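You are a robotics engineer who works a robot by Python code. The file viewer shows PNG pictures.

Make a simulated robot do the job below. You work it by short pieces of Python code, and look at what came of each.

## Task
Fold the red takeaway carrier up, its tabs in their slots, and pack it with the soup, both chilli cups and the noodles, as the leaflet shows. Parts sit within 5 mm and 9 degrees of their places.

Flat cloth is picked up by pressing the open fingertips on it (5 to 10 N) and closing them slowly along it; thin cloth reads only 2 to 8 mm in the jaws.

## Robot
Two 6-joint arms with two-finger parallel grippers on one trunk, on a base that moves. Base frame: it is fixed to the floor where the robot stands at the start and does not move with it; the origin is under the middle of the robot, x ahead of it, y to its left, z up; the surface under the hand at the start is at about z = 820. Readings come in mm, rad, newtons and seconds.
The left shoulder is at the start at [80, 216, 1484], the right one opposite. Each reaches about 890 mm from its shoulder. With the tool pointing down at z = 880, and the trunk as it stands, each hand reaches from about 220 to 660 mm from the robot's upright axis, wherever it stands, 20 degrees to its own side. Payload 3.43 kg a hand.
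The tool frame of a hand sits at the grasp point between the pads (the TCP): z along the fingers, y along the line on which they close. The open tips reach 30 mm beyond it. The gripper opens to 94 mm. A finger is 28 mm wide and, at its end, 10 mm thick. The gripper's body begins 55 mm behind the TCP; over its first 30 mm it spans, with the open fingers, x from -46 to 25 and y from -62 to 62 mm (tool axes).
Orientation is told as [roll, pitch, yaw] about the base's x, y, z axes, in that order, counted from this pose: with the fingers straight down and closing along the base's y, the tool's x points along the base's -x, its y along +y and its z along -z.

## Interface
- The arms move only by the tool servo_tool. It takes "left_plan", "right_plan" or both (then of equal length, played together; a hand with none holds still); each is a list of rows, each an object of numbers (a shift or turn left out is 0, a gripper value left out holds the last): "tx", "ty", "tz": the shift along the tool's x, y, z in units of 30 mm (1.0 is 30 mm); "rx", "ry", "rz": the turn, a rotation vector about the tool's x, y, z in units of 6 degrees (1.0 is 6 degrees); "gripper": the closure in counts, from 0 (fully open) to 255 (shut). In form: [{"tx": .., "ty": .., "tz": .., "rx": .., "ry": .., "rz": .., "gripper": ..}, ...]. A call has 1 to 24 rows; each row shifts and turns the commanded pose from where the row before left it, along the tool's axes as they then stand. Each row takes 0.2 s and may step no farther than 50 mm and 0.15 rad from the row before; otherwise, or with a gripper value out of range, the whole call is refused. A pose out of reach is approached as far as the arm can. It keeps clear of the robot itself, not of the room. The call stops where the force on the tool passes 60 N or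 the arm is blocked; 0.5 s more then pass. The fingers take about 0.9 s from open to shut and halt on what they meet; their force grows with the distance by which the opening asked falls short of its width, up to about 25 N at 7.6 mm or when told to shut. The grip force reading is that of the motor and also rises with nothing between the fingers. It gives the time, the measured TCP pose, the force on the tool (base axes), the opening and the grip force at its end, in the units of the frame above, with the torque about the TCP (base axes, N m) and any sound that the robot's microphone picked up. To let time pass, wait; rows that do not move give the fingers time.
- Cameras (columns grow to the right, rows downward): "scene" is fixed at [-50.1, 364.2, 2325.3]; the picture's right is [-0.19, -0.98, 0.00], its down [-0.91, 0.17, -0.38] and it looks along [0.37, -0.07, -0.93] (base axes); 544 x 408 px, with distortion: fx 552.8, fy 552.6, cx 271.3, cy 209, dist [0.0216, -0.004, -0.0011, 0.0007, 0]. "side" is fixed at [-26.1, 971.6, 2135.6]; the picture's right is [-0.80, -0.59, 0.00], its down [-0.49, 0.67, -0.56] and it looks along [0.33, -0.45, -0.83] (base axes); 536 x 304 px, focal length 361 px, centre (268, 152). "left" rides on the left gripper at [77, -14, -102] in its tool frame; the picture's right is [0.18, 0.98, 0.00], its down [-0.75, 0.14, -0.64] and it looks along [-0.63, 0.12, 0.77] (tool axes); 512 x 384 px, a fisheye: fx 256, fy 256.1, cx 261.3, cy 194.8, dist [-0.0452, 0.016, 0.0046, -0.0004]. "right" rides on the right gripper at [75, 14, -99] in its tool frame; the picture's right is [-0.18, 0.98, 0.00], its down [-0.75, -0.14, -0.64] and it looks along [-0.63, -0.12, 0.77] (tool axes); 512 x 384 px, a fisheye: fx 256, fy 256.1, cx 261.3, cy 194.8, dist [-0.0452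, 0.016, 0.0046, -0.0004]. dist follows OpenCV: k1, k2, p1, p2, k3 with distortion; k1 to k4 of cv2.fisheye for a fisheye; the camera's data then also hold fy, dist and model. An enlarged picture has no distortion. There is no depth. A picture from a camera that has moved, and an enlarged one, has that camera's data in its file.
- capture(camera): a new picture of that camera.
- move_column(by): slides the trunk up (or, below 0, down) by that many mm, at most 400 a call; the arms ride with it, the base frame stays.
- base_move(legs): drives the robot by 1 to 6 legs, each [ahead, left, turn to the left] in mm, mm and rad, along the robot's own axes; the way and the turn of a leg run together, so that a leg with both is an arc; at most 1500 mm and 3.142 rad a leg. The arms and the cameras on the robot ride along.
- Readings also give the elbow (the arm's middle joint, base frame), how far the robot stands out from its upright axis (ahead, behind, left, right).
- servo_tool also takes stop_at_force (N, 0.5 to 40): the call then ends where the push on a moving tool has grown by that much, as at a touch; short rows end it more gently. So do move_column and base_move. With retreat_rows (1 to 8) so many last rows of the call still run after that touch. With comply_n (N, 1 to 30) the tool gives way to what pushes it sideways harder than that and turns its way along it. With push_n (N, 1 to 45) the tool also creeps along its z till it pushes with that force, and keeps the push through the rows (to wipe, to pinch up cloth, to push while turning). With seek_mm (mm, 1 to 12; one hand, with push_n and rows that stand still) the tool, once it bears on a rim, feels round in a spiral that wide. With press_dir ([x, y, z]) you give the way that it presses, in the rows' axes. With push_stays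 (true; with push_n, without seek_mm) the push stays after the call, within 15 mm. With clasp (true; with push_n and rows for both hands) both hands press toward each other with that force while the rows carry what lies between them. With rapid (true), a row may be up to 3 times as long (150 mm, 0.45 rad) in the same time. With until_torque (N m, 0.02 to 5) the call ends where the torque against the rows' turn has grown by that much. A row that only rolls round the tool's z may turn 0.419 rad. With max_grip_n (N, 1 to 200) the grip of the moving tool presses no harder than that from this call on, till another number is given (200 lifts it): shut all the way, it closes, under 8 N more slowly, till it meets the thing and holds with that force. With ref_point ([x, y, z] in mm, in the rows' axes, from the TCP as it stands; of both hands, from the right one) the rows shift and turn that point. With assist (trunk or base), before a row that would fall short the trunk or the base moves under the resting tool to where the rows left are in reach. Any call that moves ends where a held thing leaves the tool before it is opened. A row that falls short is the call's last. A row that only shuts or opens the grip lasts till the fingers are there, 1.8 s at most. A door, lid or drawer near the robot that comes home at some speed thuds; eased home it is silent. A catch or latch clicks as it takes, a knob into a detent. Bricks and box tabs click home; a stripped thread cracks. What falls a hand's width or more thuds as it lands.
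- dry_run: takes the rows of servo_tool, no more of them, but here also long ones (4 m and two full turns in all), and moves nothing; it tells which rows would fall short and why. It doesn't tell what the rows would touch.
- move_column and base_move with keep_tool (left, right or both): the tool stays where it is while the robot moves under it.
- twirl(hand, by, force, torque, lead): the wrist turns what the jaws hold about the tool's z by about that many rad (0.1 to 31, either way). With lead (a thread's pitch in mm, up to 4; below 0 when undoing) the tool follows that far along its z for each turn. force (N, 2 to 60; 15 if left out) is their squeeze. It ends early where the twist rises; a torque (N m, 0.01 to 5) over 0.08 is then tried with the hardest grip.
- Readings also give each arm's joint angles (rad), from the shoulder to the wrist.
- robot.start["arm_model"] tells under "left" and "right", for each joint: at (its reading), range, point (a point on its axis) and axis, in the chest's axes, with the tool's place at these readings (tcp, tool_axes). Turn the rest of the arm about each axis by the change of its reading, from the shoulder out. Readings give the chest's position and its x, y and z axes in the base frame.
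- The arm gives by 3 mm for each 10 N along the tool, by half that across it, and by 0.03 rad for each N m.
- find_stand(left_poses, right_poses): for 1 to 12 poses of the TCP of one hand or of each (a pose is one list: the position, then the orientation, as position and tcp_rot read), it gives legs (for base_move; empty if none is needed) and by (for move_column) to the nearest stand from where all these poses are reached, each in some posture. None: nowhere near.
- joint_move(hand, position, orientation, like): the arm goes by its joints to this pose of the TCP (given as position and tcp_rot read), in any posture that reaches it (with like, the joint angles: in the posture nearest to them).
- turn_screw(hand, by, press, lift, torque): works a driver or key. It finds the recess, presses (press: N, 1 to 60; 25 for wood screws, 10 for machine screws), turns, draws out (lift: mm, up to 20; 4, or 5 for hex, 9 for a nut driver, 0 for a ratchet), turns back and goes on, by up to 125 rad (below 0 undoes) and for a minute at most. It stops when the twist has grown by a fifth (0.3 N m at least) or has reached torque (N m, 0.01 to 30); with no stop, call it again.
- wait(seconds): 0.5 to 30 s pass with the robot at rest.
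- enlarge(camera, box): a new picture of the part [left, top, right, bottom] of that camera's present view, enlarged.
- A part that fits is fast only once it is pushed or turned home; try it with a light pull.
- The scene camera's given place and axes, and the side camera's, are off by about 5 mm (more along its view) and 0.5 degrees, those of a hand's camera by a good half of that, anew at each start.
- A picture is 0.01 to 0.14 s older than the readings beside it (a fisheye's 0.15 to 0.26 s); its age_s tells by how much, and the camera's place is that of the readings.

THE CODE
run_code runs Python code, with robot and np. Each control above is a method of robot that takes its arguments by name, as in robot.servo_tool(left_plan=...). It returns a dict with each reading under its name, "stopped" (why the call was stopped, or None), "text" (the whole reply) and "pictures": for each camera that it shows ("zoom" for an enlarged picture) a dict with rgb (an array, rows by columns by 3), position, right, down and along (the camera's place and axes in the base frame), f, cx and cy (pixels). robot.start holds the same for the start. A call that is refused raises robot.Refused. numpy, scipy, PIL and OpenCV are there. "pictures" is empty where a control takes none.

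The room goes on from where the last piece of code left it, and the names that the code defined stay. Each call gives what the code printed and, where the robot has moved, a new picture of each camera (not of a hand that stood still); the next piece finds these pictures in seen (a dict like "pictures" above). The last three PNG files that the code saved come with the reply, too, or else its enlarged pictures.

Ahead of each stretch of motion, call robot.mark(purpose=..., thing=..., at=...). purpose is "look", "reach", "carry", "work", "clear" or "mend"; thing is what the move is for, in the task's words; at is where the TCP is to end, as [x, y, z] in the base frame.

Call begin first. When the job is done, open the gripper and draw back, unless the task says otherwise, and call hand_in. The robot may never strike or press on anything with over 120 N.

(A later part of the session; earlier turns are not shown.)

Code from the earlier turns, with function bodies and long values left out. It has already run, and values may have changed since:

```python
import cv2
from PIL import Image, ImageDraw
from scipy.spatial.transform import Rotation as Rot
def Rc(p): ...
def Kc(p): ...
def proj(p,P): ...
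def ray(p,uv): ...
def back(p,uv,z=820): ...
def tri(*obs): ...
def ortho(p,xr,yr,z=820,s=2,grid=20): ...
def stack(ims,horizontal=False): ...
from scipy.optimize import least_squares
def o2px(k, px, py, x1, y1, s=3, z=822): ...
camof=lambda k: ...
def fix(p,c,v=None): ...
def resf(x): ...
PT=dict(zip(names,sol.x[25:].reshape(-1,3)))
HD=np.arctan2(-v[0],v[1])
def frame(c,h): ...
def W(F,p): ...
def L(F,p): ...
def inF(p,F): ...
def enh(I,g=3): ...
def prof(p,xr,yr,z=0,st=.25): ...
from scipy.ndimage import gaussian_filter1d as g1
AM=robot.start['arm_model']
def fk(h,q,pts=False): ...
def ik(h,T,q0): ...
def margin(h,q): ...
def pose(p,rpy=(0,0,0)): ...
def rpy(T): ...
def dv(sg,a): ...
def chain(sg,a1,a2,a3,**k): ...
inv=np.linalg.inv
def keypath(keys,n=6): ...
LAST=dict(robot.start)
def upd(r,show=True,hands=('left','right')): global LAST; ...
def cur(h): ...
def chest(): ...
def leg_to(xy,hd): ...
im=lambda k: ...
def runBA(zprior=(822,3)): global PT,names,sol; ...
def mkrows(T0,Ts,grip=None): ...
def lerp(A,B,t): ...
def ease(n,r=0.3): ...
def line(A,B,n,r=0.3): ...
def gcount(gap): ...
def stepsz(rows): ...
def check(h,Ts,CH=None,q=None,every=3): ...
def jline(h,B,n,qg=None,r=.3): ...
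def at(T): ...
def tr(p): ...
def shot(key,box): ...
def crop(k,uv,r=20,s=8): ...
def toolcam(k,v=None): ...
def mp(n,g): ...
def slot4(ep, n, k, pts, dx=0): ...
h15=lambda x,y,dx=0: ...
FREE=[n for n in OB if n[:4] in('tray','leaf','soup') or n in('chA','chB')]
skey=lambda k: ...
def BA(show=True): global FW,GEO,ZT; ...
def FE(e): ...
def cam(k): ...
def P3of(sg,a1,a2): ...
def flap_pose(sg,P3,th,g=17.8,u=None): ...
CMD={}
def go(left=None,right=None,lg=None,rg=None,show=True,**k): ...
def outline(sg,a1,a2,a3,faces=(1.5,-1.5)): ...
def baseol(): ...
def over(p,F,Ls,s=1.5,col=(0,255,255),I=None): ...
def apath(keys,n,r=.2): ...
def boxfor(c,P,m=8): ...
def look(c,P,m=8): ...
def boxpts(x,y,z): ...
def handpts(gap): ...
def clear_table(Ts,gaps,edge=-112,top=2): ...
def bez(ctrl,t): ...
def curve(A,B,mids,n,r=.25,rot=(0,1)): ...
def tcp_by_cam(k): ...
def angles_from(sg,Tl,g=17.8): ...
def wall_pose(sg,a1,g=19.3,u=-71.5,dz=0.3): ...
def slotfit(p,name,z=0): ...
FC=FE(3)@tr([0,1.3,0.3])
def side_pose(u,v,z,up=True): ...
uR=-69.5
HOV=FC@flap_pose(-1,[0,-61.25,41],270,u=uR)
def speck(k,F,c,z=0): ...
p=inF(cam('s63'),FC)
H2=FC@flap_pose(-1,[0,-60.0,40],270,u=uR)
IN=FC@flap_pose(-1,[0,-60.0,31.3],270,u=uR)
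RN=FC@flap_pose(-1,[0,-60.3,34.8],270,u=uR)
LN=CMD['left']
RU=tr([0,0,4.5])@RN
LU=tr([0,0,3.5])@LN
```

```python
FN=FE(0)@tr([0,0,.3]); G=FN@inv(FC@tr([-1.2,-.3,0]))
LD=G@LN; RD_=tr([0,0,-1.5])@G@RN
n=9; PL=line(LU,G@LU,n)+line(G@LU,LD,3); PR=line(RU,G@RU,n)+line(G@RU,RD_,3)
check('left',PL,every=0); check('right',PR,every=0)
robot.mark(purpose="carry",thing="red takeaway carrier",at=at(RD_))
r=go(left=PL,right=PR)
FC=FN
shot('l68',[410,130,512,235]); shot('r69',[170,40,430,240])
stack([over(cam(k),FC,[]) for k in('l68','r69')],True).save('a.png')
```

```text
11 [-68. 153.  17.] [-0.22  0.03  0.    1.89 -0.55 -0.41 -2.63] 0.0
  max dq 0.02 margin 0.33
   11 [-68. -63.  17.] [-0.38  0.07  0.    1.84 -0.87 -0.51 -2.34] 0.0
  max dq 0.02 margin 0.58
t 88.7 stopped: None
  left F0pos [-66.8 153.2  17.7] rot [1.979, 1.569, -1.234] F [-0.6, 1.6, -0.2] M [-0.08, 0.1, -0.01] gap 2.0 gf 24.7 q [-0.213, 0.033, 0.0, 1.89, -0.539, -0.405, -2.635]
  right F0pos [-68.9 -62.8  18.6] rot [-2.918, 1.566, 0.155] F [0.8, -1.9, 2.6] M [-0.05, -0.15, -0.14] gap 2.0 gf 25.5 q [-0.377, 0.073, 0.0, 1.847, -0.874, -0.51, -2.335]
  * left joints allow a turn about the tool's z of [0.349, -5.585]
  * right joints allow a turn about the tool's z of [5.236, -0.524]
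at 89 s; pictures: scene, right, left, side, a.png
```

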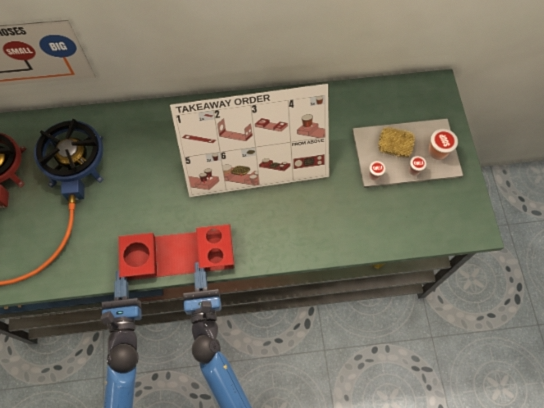

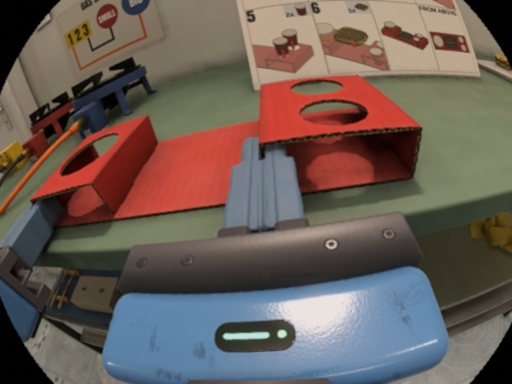

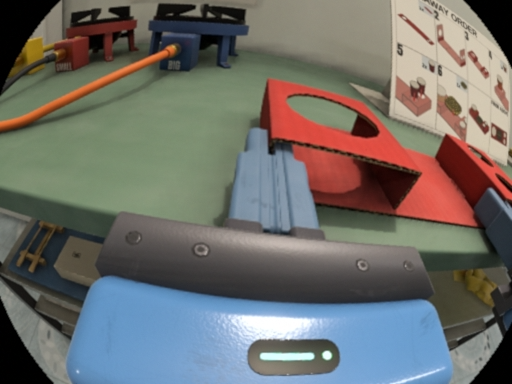

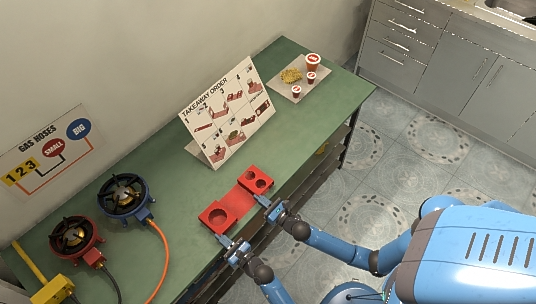

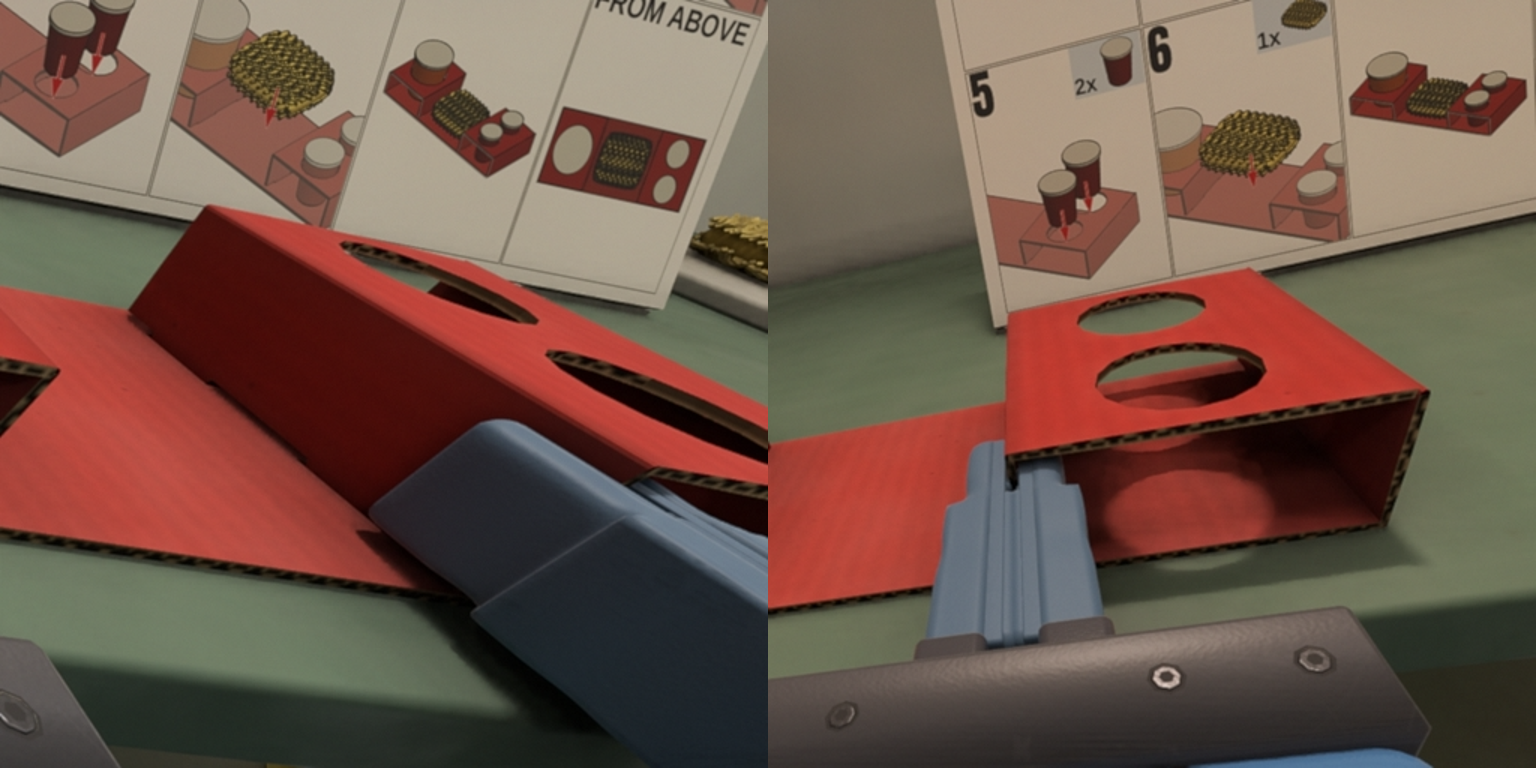

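```python
for n in FREE: print(n,PT[n].round(1),L(FC,PT[n]).round(1))
stack([ortho(cam(k),(610,750),(-240,-90),z=848,s=5,grid=10) for k in('cf2','rf')],True).save('a.png')
stack([stack([ortho(cam(k),(PT[n][0]-45,PT[n][0]+45),(PT[n][1]-45,PT[n][1]+45),z=PT[n][2],s=5,grid=10) for n in('chA','chB','soup')],True) for k in('cf2','rf')]).save('b.png')
shot('c70',[285,148,330,176]); im('c70').resize((1088,820),Image.BICUBIC).save('c.png')
```

```text
trayNL [564.8 -43.6 824. ] [ 142.5 -562.1    1.5]
trayFL [762.  -58.4 828.4] [ 340.3 -563.2    5.9]
trayNR [ 543.6 -342.   825.9] [ 141.9 -861.2    3.4]
chA [591.2 -80.4 882.6] [ 171.4 -597.    60.1]
chB [ 585.5 -201.7  881.6] [ 174.  -718.3   59.1]
soup [ 634.2 -291.4  898.2] [ 228.8 -804.5   75.7]
leafBR [616.9  51.9 824.4] [ 188.  -463.2    1.9]
leafTR [ 764.6   47.  1086. ] [ 335.6 -458.   263.5]
leafTL [ 778.1  466.4 1086.7] [320.3 -38.6 264.2]
leafBL [629.3 470.8 824.3] [171.6 -44.5   1.8]
trayFR [ 740.6 -355.   828.7] [ 339.4 -860.7    6.1]
at 89 s; pictures: a.png, b.png, c.png
```

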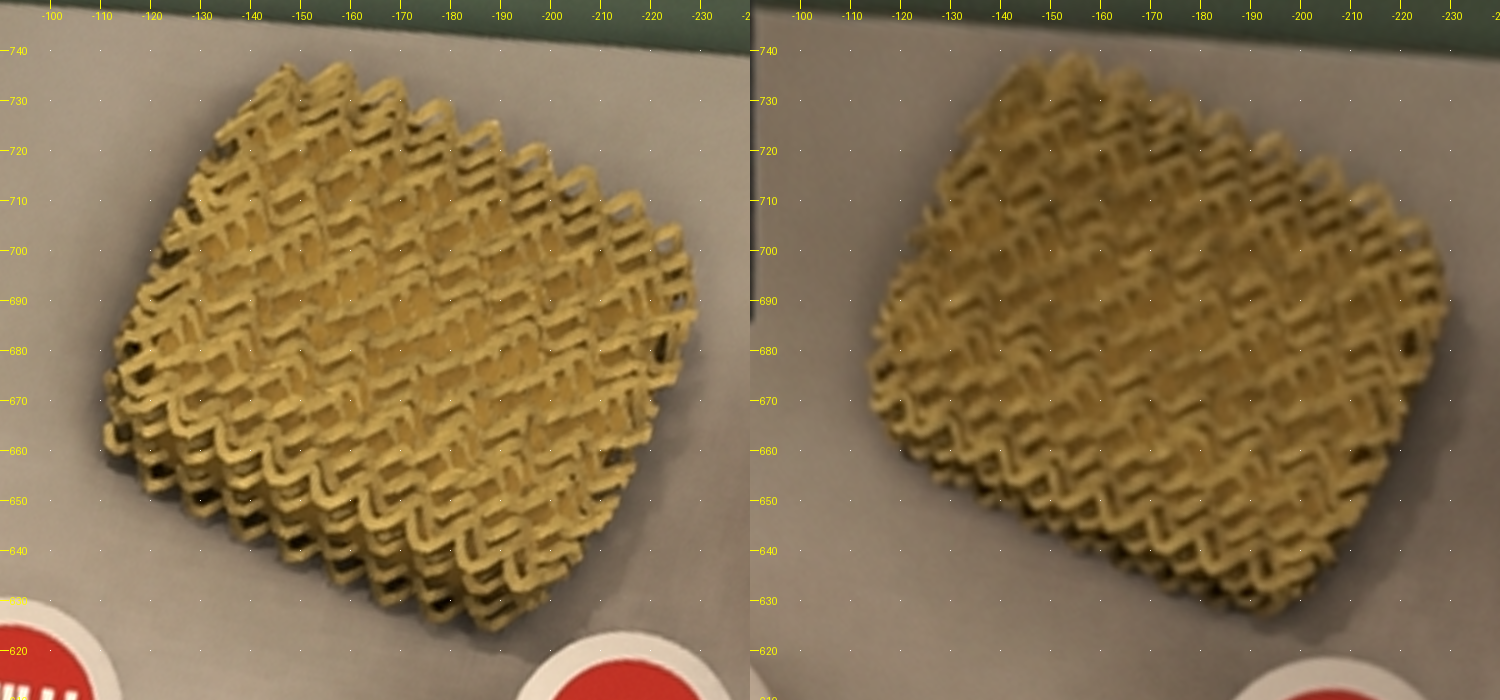

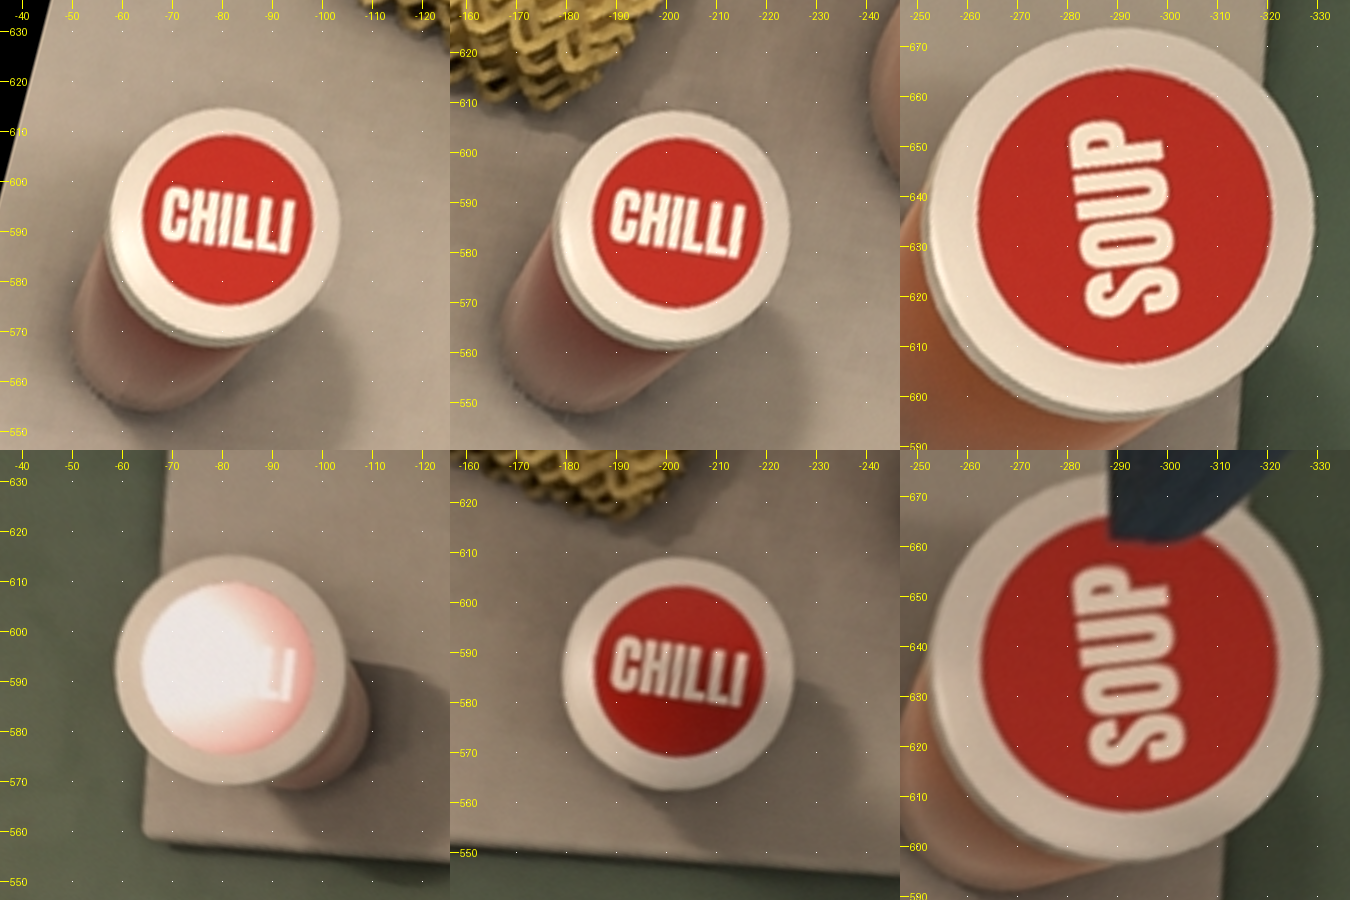

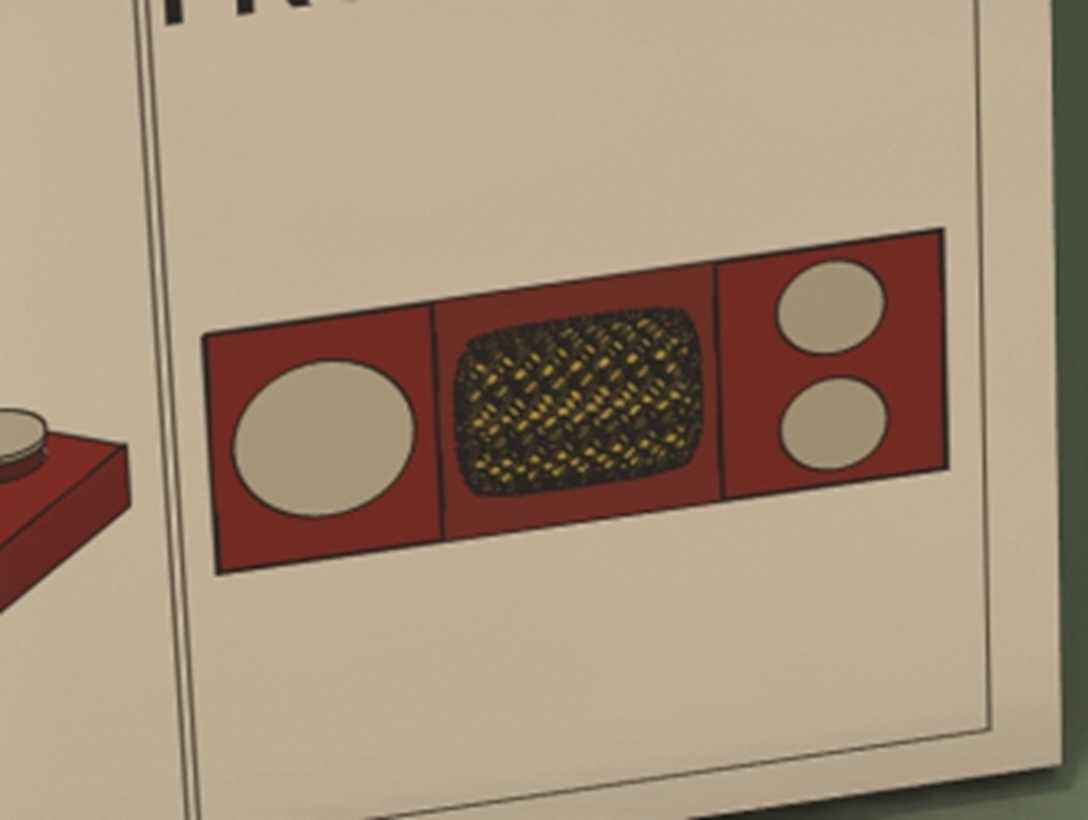

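```python
SOUP=np.array([636.3,-292,898.]); CHA=np.array([592.3,-81,882.]); CHB=np.array([586,-202.3,882.]); NOO=np.array([684,-171.5,848.]); NYAW=-0.44
def tpose(p,yaw,tilt=0.,roll=0.,back_=0.):
    T=pose(p,(roll,-tilt,yaw)); T[:3,3]-=back_*T[:3,2]; return T
def aik(h,T):   # quick analytic seed
    s=np.array(AM[h]['point'][1]); w=T[:3,3]-205*T[:3,2]-s; q1=np.arctan2(w[1],w[0]); r=np.hypot(w[0],w[1]); d=np.linalg.norm(w)
    if d>682: return None,d
    a=np.arctan2(r,-w[2])-np.arccos((364**2+d*d-319.6**2)/(2*364*d)); e=364*np.array([np.sin(a)*np.cos(q1),np.sin(a)*np.sin(q1),-np.cos(a)])
    f=(w-e)/319.6; return (q1,np.arccos(f@T[:3,2]),e+s),d
res=[]
for U in(-430,-400):
 for V in range(-340,-120,20):
  for h in range(100,340,20):
   for ts in(0,.2,.35):
    for tc in(0,.2,.35):
     CH=FC@frame([U,V,1484-h-FC[2,3]],0); iC=inv(CH)
     Ps=[(tpose(SOUP,HD-.55,ts,0,12),50),(tpose(W(FC,[0,108,72]),HD+.9,ts,0,12),55),(tpose(CHB,HD-.4,tc,0,20),50),(tpose(CHA,HD-.2,tc,0,20),50),(tpose(W(FC,[-29,-108,55]),HD+.4,tc,0,20),60),(tpose([684,-171,858],0),50),(tpose(W(FC,[0,0,33]),0),75)]
     dm=0;qm=0
     for T,lift in Ps:
        for dz in(0,lift):
            o,d=aik('right',iC@tr([0,0,dz])@T); dm=max(dm,d); qm=max(qm,9 if o is None else o[1])
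     res.append((min((684-dm)/150,2.007-qm),U,V,h,ts,tc,round(dm),round(qm,2)))
res.sort(reverse=True)
for U in(-430,-400):
  for key in((0,0),(.2,.2),(.2,.35),(.35,.35)):
    print([np.round(x,2).tolist() for x in res if x[1]==U and x[4:6]==key][:2])
```

```text
[[-0.39, -430.0, -240.0, 300.0, 0.0, 0.0, 682.0, 2.4], [-0.44, -430.0, -240.0, 320.0, 0.0, 0.0, 680.0, 2.44]]
[[-0.03, -430.0, -280.0, 220.0, 0.2, 0.2, 678.0, 2.04], [-0.08, -430.0, -280.0, 240.0, 0.2, 0.2, 673.0, 2.09]]
[[0.04, -430.0, -280.0, 220.0, 0.2, 0.35, 678.0, 1.93], [0.02, -430.0, -280.0, 240.0, 0.2, 0.35, 673.0, 1.98]]
[[0.07, -430.0, -300.0, 220.0, 0.35, 0.35, 673.0, 1.91], [0.06, -430.0, -320.0, 240.0, 0.35, 0.35, 676.0, 1.93]]
[[-0.13, -400.0, -240.0, 180.0, 0.0, 0.0, 680.0, 2.14], [-0.19, -400.0, -240.0, 200.0, 0.0, 0.0, 674.0, 2.19]]
[[0.05, -400.0, -280.0, 160.0, 0.2, 0.2, 677.0, 1.91], [0.04, -400.0, -260.0, 160.0, 0.2, 0.2, 678.0, 1.93]]
[[0.1, -400.0, -280.0, 200.0, 0.2, 0.35, 665.0, 1.91], [0.09, -400.0, -260.0, 180.0, 0.2, 0.35, 670.0, 1.87]]
[[0.15, -400.0, -300.0, 180.0, 0.35, 0.35, 661.0, 1.84], [0.13, -400.0, -280.0, 180.0, 0.35, 0.35, 664.0, 1.86]]
at 89 s; pictures: none, as the robot has not moved
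```

```python
U,V=-402,-295
CHP=FC@frame([U,V,1304-FC[2,3]],0)
TILT=0.4
def seed(h,T,CH):
    o,d=aik(h,inv(CH)@T); return np.array([o[0]*(1 if h=='left' else -1),.6,0,1.3,0,-1.5,0])
YS=HD-0.5
HS=tpose(SOUP+[0,0,55],YS,TILT,back_=35)
qb,e=ik('right',inv(CHP)@HS,seed('right',HS,CHP)); print(qb,e)
for nm,T in dict(soupP=tpose(SOUP,YS,TILT,0,12),soupD=tpose(W(FC,[0,108,72]),HD+.95,TILT,0,12),chB=tpose(CHB,HD-.4,TILT,0,20),chA=tpose(CHA+[0,0,50],HD-.2,TILT,0,20),hole=tpose(W(FC,[-29,-108,115]),HD+.4,TILT,0,20),
   nP=tpose([684,-171,858],NYAW+np.pi/2),nD=tpose(W(FC,[0,0,108]),HD+np.pi/2),nP2=tpose([684,-171,858],NYAW-np.pi/2),nD2=tpose(W(FC,[0,0,108]),HD-np.pi/2)).items():
    q,e=ik('right',inv(CHP)@T,seed('right',T,CHP)); print(nm,q.round(2),round(e,4),round(margin('right',q),2))
CH=chest(); bk=FC@tr([-58,0,0])@inv(FC)
LB=bk@CMD['left']; RB=bk@CMD['right']
qa,_=ik('right',inv(CH)@RB,LAST['right_joint angles']); qla,_=ik('left',inv(CH)@LB,LAST['left_joint angles']); print(qa,qla)
ts=np.linspace(0,1,31)[1:]
PRj=[CH@fk('right',qa+(qb-qa)*t) for t in ts]; print([L(FC,T[:3,3]).round().tolist() for T in PRj[::3]]); print(clear_table(PRj,np.linspace(17,94,30),edge=-91,top=0)); print(stepsz(mkrows(RB,PRj)))
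qlb=qla.copy(); qlb[0]=1.25; qlb[4]=0
PLj=[CH@fk('left',qla+(qlb-qla)*t) for t in ts]; print([L(FC,T[:3,3]).round().tolist() for T in PLj[::3]]); print(clear_table(PLj,[17]*30,edge=-91,top=0))
print(L(FC,(CHP@fk('left',qlb))[:3,3]))
```

```text
[ 0.487  0.637  0.     1.5   -0.005 -1.737  0.01 ] 1.4898136732096234e-07
soupP [ 0.49  0.59  0.    1.34 -0.   -1.52  0.01] 0.0 0.48
soupD [-1.11  0.84  0.    0.86 -0.06 -1.31  0.16] 0.0 0.7
chB [ 0.4   0.33  0.    1.72 -0.   -1.66  0.  ] 0.0 0.35
chA [ 0.17  0.3   0.    1.94 -0.01 -1.85  0.02] 0.0 0.16
hole [-1.05  0.34  0.    1.91 -0.25 -1.91  0.52] 0.0 0.09
nP [ 0.28  0.86  0.    0.73 -0.   -1.59 -1.48] 0.0 0.42
nD [-1.01  0.81  0.    1.04  0.   -1.85 -0.56] 0.0 0.15
nP2 [ 0.28  0.86  0.    0.73 -0.   -1.59  1.66] 0.0 0.42
nD2 [-1.01  0.81  0.    1.04  0.   -1.86  2.58] 0.0 0.15
[-0.446 -0.069  0.     2.002 -0.94  -0.572 -2.286] [-0.257 -0.122  0.     2.057 -0.622 -0.439 -2.565]
[[-115.0, -76.0, 11.0], [-86.0, -124.0, -2.0], [-64.0, -172.0, -14.0], [-49.0, -219.0, -25.0], [-39.0, -265.0, -34.0], [-35.0, -309.0, -41.0], [-36.0, -350.0, -43.0], [-41.0, -390.0, -42.0], [-51.0, -427.0, -37.0], [-66.0, -462.0, -27.0]]
[0. 0. 0. 0. 0. 0. 0. 0. 0. 0. 0. 0. 0. 0. 0. 0. 0. 0. 0. 0. 0. 0. 0. 0. 0. 0. 0. 0. 0. 0.]
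(np.float64(19.75796261384255), np.float64(0.12098636055106453))
[[-123.0, 179.0, 15.0], [-120.0, 250.0, 12.0], [-127.0, 321.0, 10.0], [-144.0, 390.0, 8.0], [-171.0, 456.0, 6.0], [-207.0, 517.0, 4.0], [-251.0, 573.0, 3.0], [-302.0, 622.0, 2.0], [-360.0, 663.0, 1.0], [-423.0, 696.0, 1.0]]
[  3.   1.   0.   0.   0.   0.   0.   4.   9.  16.  23.  31.  41.  52.  63.  76.  90. 104. 120. 136. 154. 172. 191. 210. 227. 243. 261. 278. 297. 316.]
[-162.536  401.672  180.69 ]
at 89 s; pictures: none, as the robot has not moved
```

```python
bk=FC@tr([-42,0,0])@inv(FC); LA,RA=CMD['left'],CMD['right']; LB=tr([0,0,.5])@bk@LA; RB=tr([0,0,1])@bk@RA
robot.mark(purpose="clear",thing="red takeaway carrier",at=at(RB))
r=go(left=[LA,LA]+line(LA,LB,6),right=[RA,RA]+line(RA,RB,6),lg=gcount(18),rg=gcount(18))
shot('l71',[215,60,512,260]); shot('r72',[40,40,440,240]); shot('c73',[110,205,245,295]); shot('s74',[185,150,290,245])
Ls=baseol()+outline(1,90,90,90)+outline(-1,90,90,90)
stack([over(cam(k),FC,Ls) for k in('c73','s74')],True).save('a.png'); stack([over(cam(k),FC,Ls) for k in('l71','r72')],True).save('b.png')
if r['stopped'] is None:
    robot.mark(purpose="reach",thing="soup",at=at(HS))
    c0=chest(); r=upd(robot.move_column(by=180)); print(c0[:3,3],r['chest position'])
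    for h in CMD: CMD[h]=cur(h)
    CH=chest(); B=CH@inv(CHP)@HS
    PR=line(CMD['right'],B,24,.2); check('right',PR); print(stepsz(mkrows(CMD['right'],PR))); print(clear_table(PR,np.linspace(18,94,24),edge=-91,top=38))
```

```text
t 91.1 stopped: None
  left F0pos [-108.8  153.4   19.2] rot [1.812, 1.567, -1.4] F [-0.3, -0.7, -0.1] M [-0.03, -0.05, 0.0] gap 17.7 gf 0.1 q [-0.241, -0.077, 0.0, 2.016, -0.581, -0.431, -2.601]
  right F0pos [-111.7  -63.2   19.4] rot [-0.136, 1.567, 2.946] F [0.6, 0.8, -1.0] M [0.01, 0.0, -0.02] gap 18.0 gf 0.1 q [-0.421, -0.033, 0.0, 1.974, -0.887, -0.553, -2.334]
  * left joints allow a turn about the tool's z of [0.349, -5.585]
  * right joints allow a turn about the tool's z of [5.236, -0.698]
t 93.9 stopped: None
  left F0pos [-108.8  153.3  198.6] rot [1.778, 1.567, -1.435] F [0.0, -0.1, 0.0] M [0.0, 0.06, -0.01] gap 17.7 gf 0.1 q [-0.241, -0.077, 0.0, 2.014, -0.583, -0.429, -2.599]
  right F0pos [-112.3  -64.8  199.9] rot [-0.125, 1.567, 2.957] F [0.0, -0.8, 0.5] M [-0.03, -0.04, 0.01] gap 18.0 gf 0.1 q [-0.419, -0.035, 0.0, 1.974, -0.885, -0.552, -2.334]
[-237.9  589.6 1123.8] [-239.0, 589.3, 1304.6]
   0 [-112.  -67.  200.] [-0.4  -0.04  0.    1.98 -0.84 -0.54 -2.39] 0.0
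   3 [-109. -102.  197.] [-0.23 -0.07  0.    2.05 -0.21 -0.48 -3.15] 0.0
   6 [-104. -166.  191.] [ 0.09 -0.01  0.    2.08  0.55 -0.83 -4.16] 0.0
   9 [ -99. -232.  186.] [ 0.3   0.15  0.    2.01  0.7  -1.28 -4.63] 0.0001
   12 [ -94. -298.  180.] [ 0.42  0.33  0.    1.88  0.65 -1.6  -5.02] 0.0
   15 [ -89. -364.  175.] [ 0.46  0.49  0.    1.74  0.47 -1.79 -5.44] 0.0
   18 [ -84. -430.  169.] [ 0.48  0.59  0.    1.6   0.22 -1.83 -5.89] 0.0
   21 [ -80. -479.  165.] [ 0.49  0.63  0.    1.51  0.03 -1.76 -6.22] 0.0
   23 [ -79. -488.  164.] [ 0.49  0.64  0.    1.5  -0.   -1.74 -6.27] 0.0001
  max dq 0.43 margin -3.27
(np.float64(22.169143394141326), np.float64(0.14923122988434886))
[136. 135. 133. 132. 130. 125. 118. 112. 106. 101.  96.  92.  89.  87.  86.  86.  86.  86.  87.  89.  91.  93.  93.  93.]
at 94 s; pictures: scene, right, left, side, a.png, b.png
```

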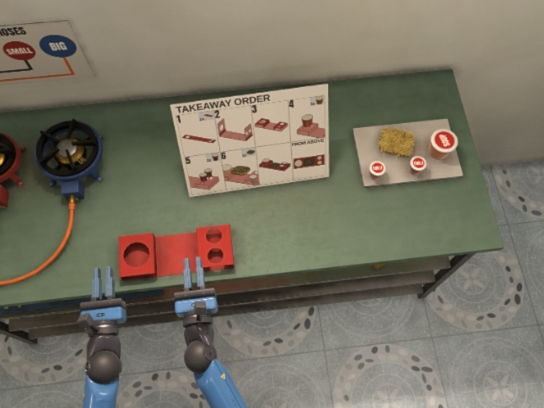

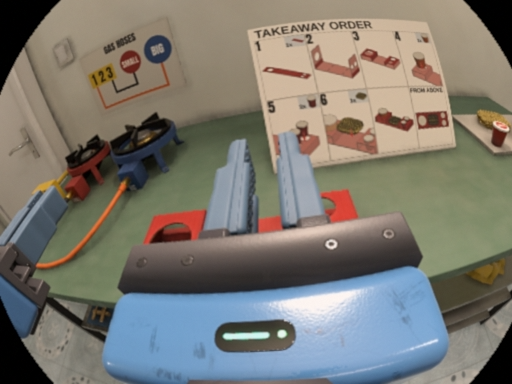

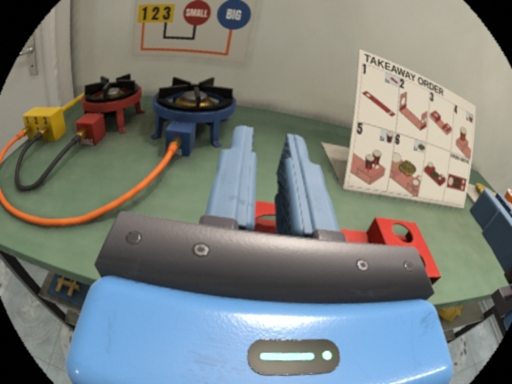

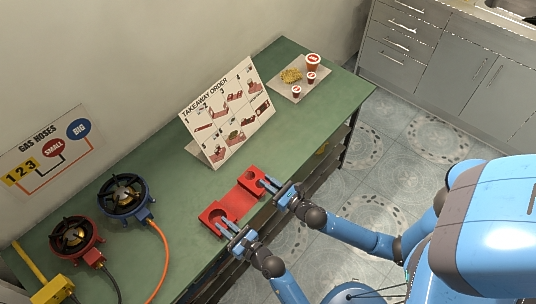

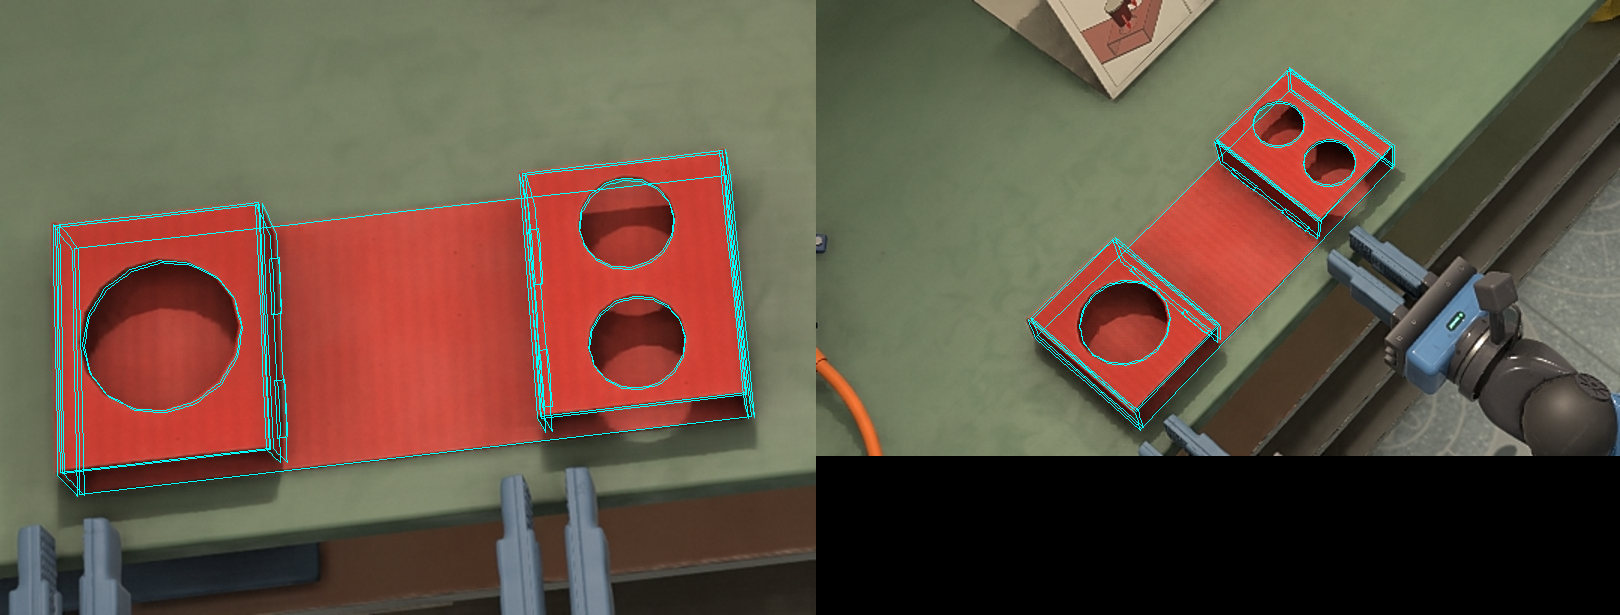

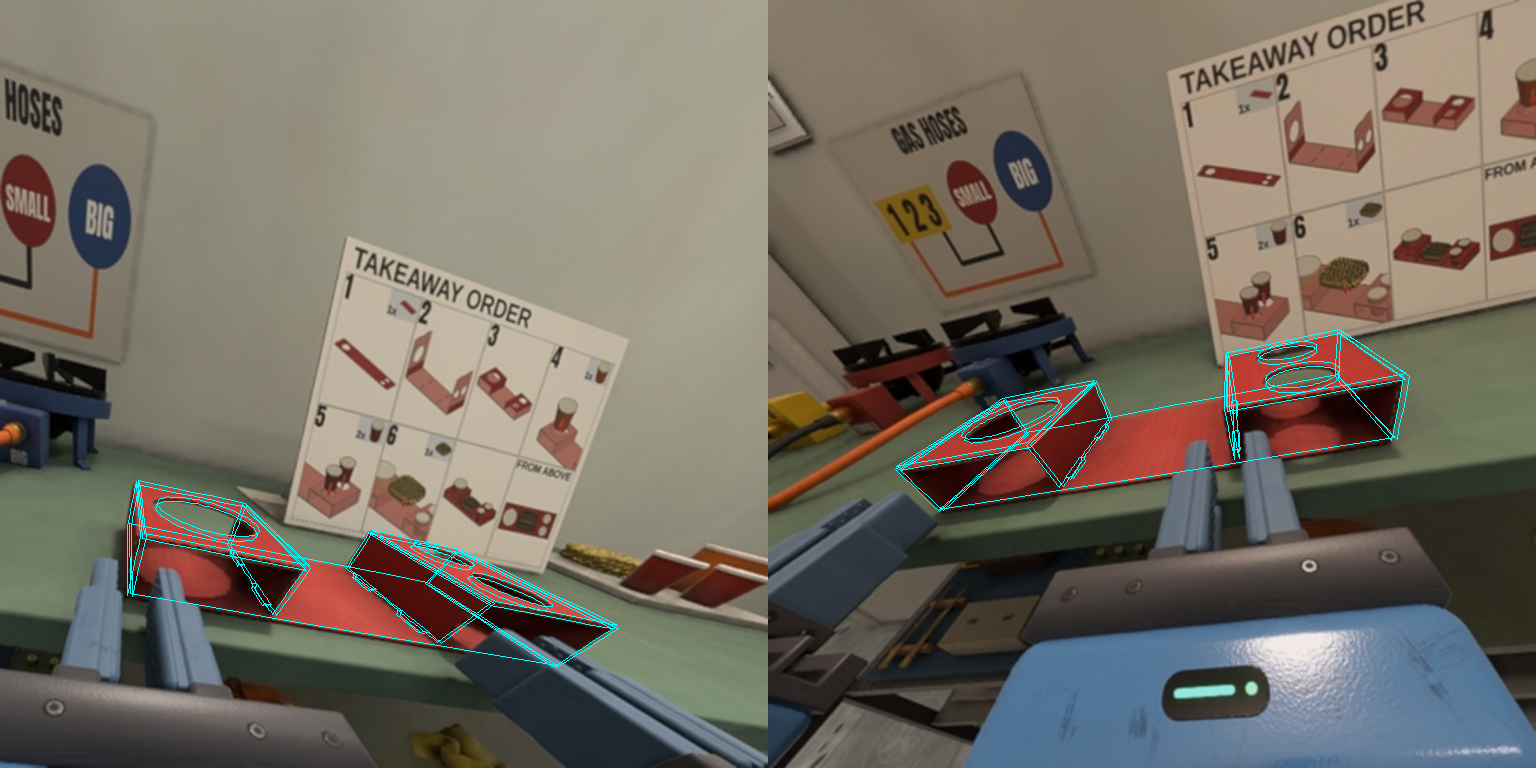

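```python
PR=jline('right',B,24,qb,r=.2)
qla,_=ik('left',inv(CH)@CMD['left'],LAST['left_joint angles']); qlb=qla.copy(); qlb[0]=1.2
PL=[CH@fk('left',qla+(qlb-qla)*t) for t in ease(24,.25)]
check('right',PR,every=6); print(stepsz(mkrows(CMD['right'],PR)),stepsz(mkrows(CMD['left'],PL)))
print(clear_table(PR,np.linspace(18,94,24),edge=-91,top=38)); print(clear_table(PL,[18]*24,edge=-91,top=38))
T,Pj=fk('left',qlb,True); print('left parked',L(FC,(CHP@T)[:3,3]),L(FC,W(CHP,Pj[[3,5]])), 'now',PL[-1][:3,3])
txt=robot.dry_run(left_plan=mkrows(CMD['left'],PL),right_plan=mkrows(CMD['right'],PR))['text']; print(txt)
if txt.startswith('every') and clear_table(PR,np.linspace(18,94,24),edge=-91,top=38).min()>30:
    r=go(left=PL,right=PR,rg=0,rapid=True)
    if r['stopped'] is None:
        shot('c75',[110,205,245,295]); shot('s76',[185,150,290,245])
        leg=leg_to(CHP[:2,3],HD); print(leg)
        r=upd(robot.base_move(legs=[leg])); print(L(FC,r['chest position']),r['robot x, y, heading'],r['stands out'])
        for h in CMD: CMD[h]=cur(h)
```

```text
0 [-111.  -67.  199.] [-0.41 -0.03  0.    1.97 -0.87 -0.56 -2.33] 0.0001
   6 [ -53. -181.  170.] [-0.2   0.13  0.    1.86 -0.67 -0.84 -1.78] 0.0
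   12 [ -30. -323.  144.] [ 0.08  0.34  0.    1.71 -0.39 -1.21 -1.04] 0.0
   18 [ -55. -443.  149.] [ 0.36  0.55  0.    1.56 -0.12 -1.58 -0.31] 0.0
   23 [ -79. -488.  164.] [ 0.49  0.64  0.    1.5  -0.   -1.74  0.01] 0.0
  max dq 0.12 margin 0.27
(np.float64(28.47324469286913), np.float64(0.1883291288022444)) (np.float64(41.658343914034795), np.float64(0.0799761040462148))
[134. 128. 120. 109.  97.  87.  78.  73.  70.  67.  61.  57.  53.  49.  48.  49.  53.  58.  66.  74.  82.  88.  92.  93.]
[132. 131. 129. 126. 124. 123. 123. 124. 126. 131. 137. 146. 158. 173. 191. 212. 235. 262. 288. 311. 329. 342. 351. 353.]
left parked [-177.83   421.196  196.892] [[-318.799  -70.407  117.479]
 [-206.622  218.228  196.61 ]] now [  28.962 1290.259 1019.938]
every row is in reach
t 99.0 stopped: None
  left F0pos [-482.9  727.7  199.4] rot [2.628, 1.564, 0.858] F [0.5, -0.1, 0.6] M [-0.01, -0.01, 0.01] gap 17.7 gf 0.1 q [1.201, -0.08, 0.0, 2.019, -0.592, -0.428, -2.592]
  right F0pos [ -83.  -486.4  162.3] rot [0.004, -0.399, -0.563] F [-0.6, 0.6, -0.4] M [-0.04, 0.06, -0.01] gap 93.9 gf 0.1 q [0.49, 0.628, 0.0, 1.513, 0.0, -1.74, 0.01]
  * left joints allow a turn about the tool's z of [0.349, -5.585]
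  * right joints allow a turn about the tool's z of [2.967, -2.967]
[301.0895999103079, -308.31413050535036, -0.005460281421578395]
t 102.3 stopped: None
  left F0pos [-173.3  424.5  199.7] rot [2.415, 1.564, 0.634] F [-0.2, -0.2, -0.9] M [-0.01, -0.02, -0.03] gap 17.7 gf 0.1 q [1.199, -0.08, 0.0, 2.019, -0.59, -0.429, -2.592]
  right F0pos [ 214.3 -795.   165.5] rot [0.002, -0.402, -0.572] F [-1.2, -0.5, 0.1] M [0.0, -0.02, -0.01] gap 93.9 gf 0.1 q [0.49, 0.627, 0.0, 1.515, 0.0, -1.742, 0.009]
[-398.898 -286.422  482.364] [40.2, 265.0, -0.065] [666.0, 396.0, 748.0, 564.0]
at 102 s; pictures: scene, right, left, side, 168_zoom.png, 169_zoom.png
```

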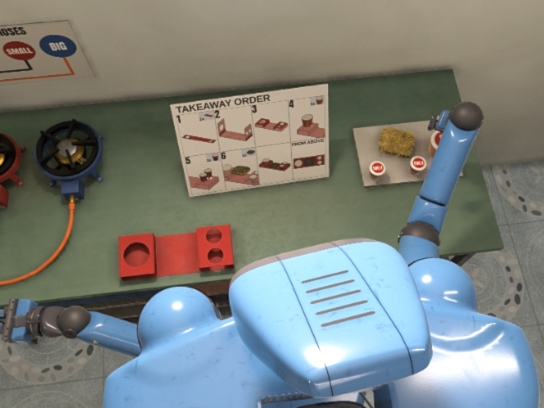

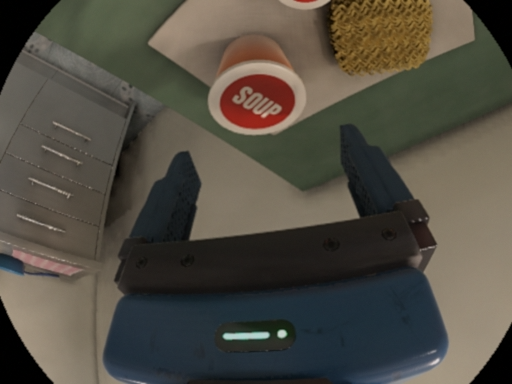

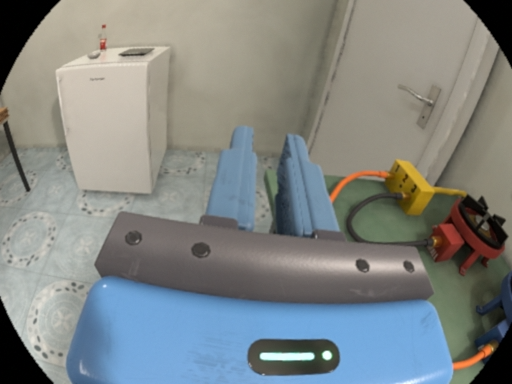

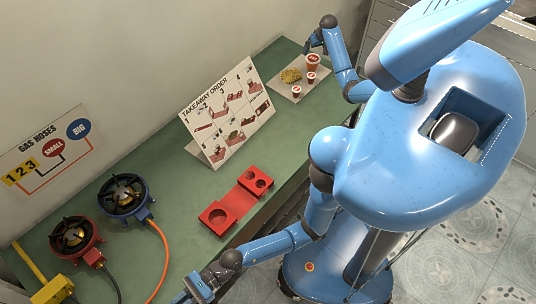

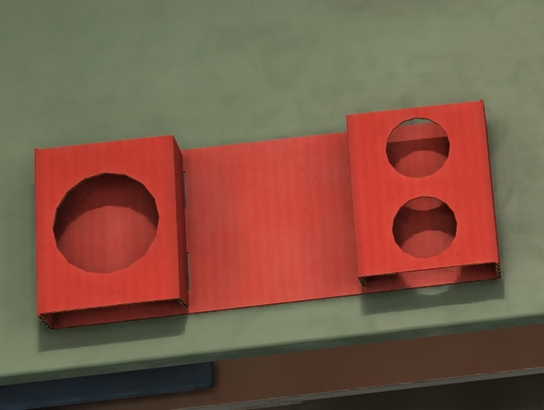

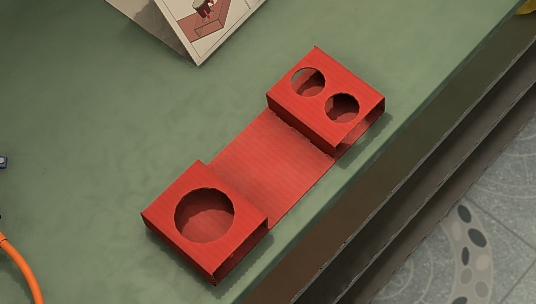

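```python
shot('r77',[190,20,325,150]); shot('r78',[315,0,450,95])
def label_circle(p,c,z,R):
    # edge of the red label on plane z -> centre, radius
    a=np.array(ortho(p,(c[0]-R-12,c[0]+R+12),(c[1]-R-12,c[1]+R+12),z=z,s=5,grid=0)).astype(float)
    m=((a[:,:,1]/(a[:,:,0]+1))<0.55).astype(np.uint8)
    cs,_=cv2.findContours(m,cv2.RETR_EXTERNAL,cv2.CHAIN_APPROX_NONE); mid=(a.shape[1]/2,a.shape[0]/2)
    cc=max([k for k in cs if cv2.pointPolygonTest(k,mid,False)>=0],key=cv2.contourArea)[:,0,:].astype(float)
    X=c[0]+R+12-cc[:,1]/5; Y=c[1]+R+12-cc[:,0]/5
    s=least_squares(lambda x:np.hypot(X-x[0],Y-x[1])-x[2],[c[0],c[1],R],loss='cauchy',f_scale=.3); return s.x
for z in(894,898,902): print(z,[label_circle(cam(k),SOUP,z,29.5).round(1) for k in('r77','rf','cf2','sf')])
def hole_fit(p,c,R,z=36):
    p=inF(p,FC); pts=[]
    for t in np.linspace(0,2*np.pi,64,endpoint=False):
        rs=np.arange(R-3,R+3,.1); P=np.c_[c[0]+rs*np.cos(t),c[1]+rs*np.sin(t),np.full(len(rs),z)]; uv=proj(p,P).astype(np.float32)
        a=cv2.remap(p['rgb'].astype(np.float32),uv[None,:,0],uv[None,:,1],cv2.INTER_LINEAR)[0,:,0]; d=np.gradient(g1(a,3))
        if d.max()>1.5: pts.append(P[d.argmax(),:2])
    pts=np.array(pts); return least_squares(lambda x:np.hypot(*(pts-x[:2]).T)-x[2],[c[0],c[1],R],loss='cauchy',f_scale=.3).x.round(1)
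for k in('c75','s76'): print(k,hole_fit(cam(k),(0,107.4),35.6),hole_fit(cam(k),(29,-107.4),21.8),hole_fit(cam(k),(-29,-107.4),21.8))
def circ(c,R,z): t=np.linspace(0,2*np.pi,25); return np.c_[c[0]+R*np.cos(t),c[1]+R*np.sin(t),np.full(25,z)]
stack([over(cam('r77'),np.eye(4),[circ(SOUP,38.5,897),circ(SOUP,31,826)]),ortho(cam('r78'),(610,750),(-240,-90),z=848,s=5,grid=10)],True).save('a.png')
print(tcp_by_cam('r77')[:3,3],cur('right')[:3,3])
```

```text
894 [array([ 637.8, -293.4,   30.8]), array([ 638.4, -294.1,   29.8]), array([ 638.1, -293.3,   29.3]), array([ 638.2, -296.8,   28.9])]
898 [array([ 635. , -291.1,   30. ]), array([ 636.8, -292.3,   29.4]), array([ 636.2, -291.4,   29.2]), array([ 636.1, -292.7,   28.8])]
902 [array([ 632.2, -288.9,   29.2]), array([ 635.1, -290.5,   29. ]), array([ 634.2, -289.6,   29.1]), array([ 633.9, -288.6,   28.7])]
c75 [  1.  109.   35.9] [  29.9 -107.3   22.2] [ -28.2 -107.2   22.1]
s76 [  1.5 109.1  35.8] [  30.4 -107.6   22.1] [ -27.8 -107.3   21.9]
[ 620.151 -277.886  983.015] [ 621.7 -277.9  986.8]
at 102 s; pictures: a.png
```

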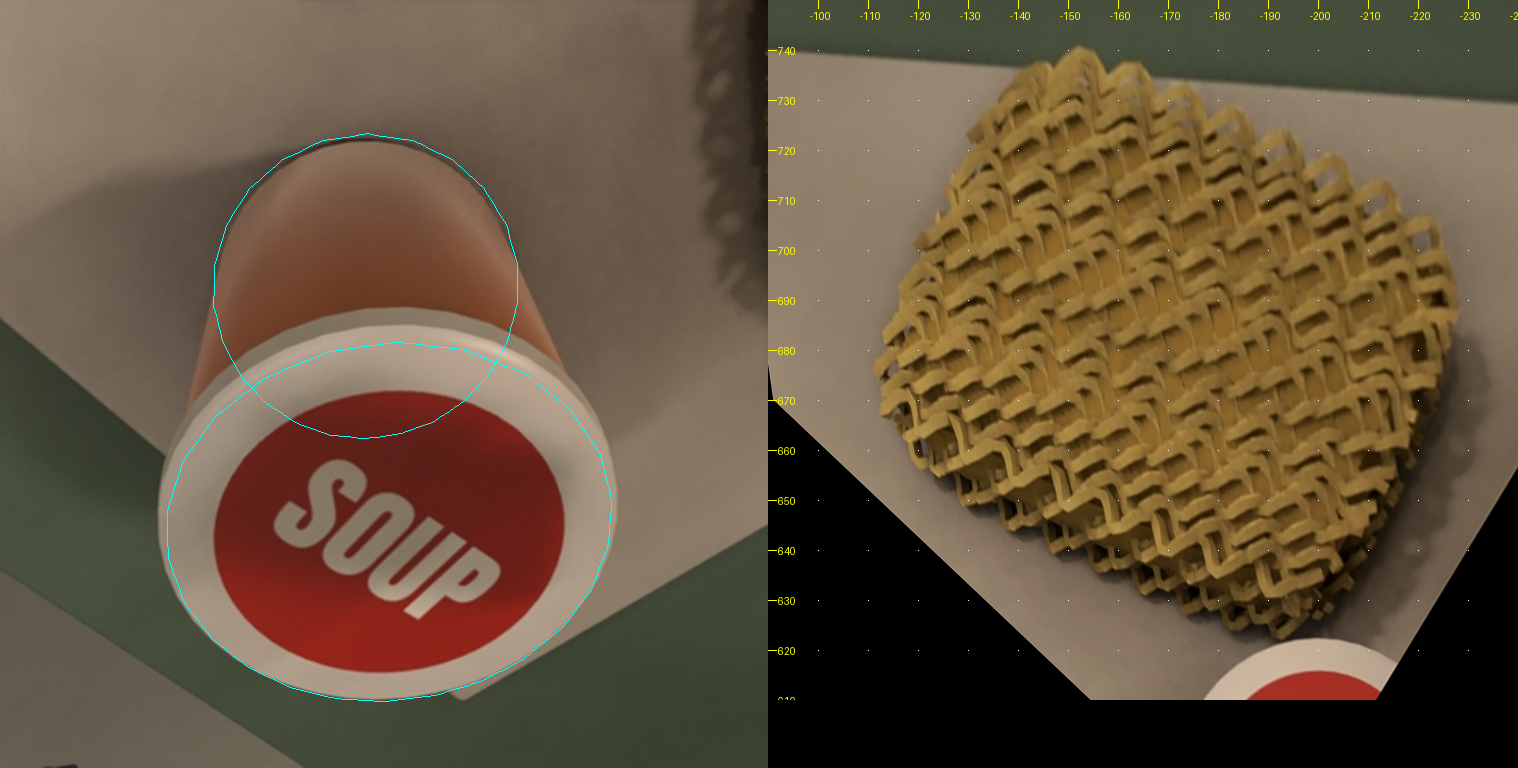

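```python
CMD['right'][:3,3]=[620.7,-277.9,984.5]; SOUP=np.array([632.8,-289,903.])
GS=tpose(SOUP-[0,0,3],YS,TILT,back_=8)
robot.mark(purpose="reach",thing="soup",at=at(GS))
r=go(right=line(CMD['right'],GS,8),show=True)
shot('r79',[150,50,380,260]); Tc=tcp_by_cam('r79')
def lid_in_tool(k,Rl,guess):
    p=cam(k); T=tcp_by_cam(k); c=W(T,guess); z=c[2]
    for i in range(3):
        x,y,R=label_circle(p,c,z,Rl); c=p['position']+(np.array([x,y,z])-p['position'])*Rl/R; z=c[2]
    return c,L(T,c)
print(lid_in_tool('r79',29.0,[0,0,5]))
im('r79').save('a.png')
```

```text
t 104.4 stopped: None
  left F0pos [-172.8  424.2  199.1] rot [2.592, 1.564, 0.813] F [-0.1, -0.2, -0.2] M [0.02, -0.02, 0.01] gap 17.7 gf 0.1 q [1.199, -0.08, 0.0, 2.019, -0.59, -0.429, -2.592]
  right F0pos [ 224.7 -805.    85.7] rot [0.004, -0.4, -0.574] F [-0.4, 0.4, 0.0] M [-0.01, -0.03, 0.01] gap 93.9 gf 0.1 q [0.497, 0.585, 0.0, 1.33, 0.003, -1.515, 0.002]
  * right joints allow a turn about the tool's z of [2.967, -2.967]
(array([ 635.445, -291.047,  902.391]), array([-2.183,  0.528,  4.748]))
at 104 s; pictures: scene, right, left, side, a.png
```

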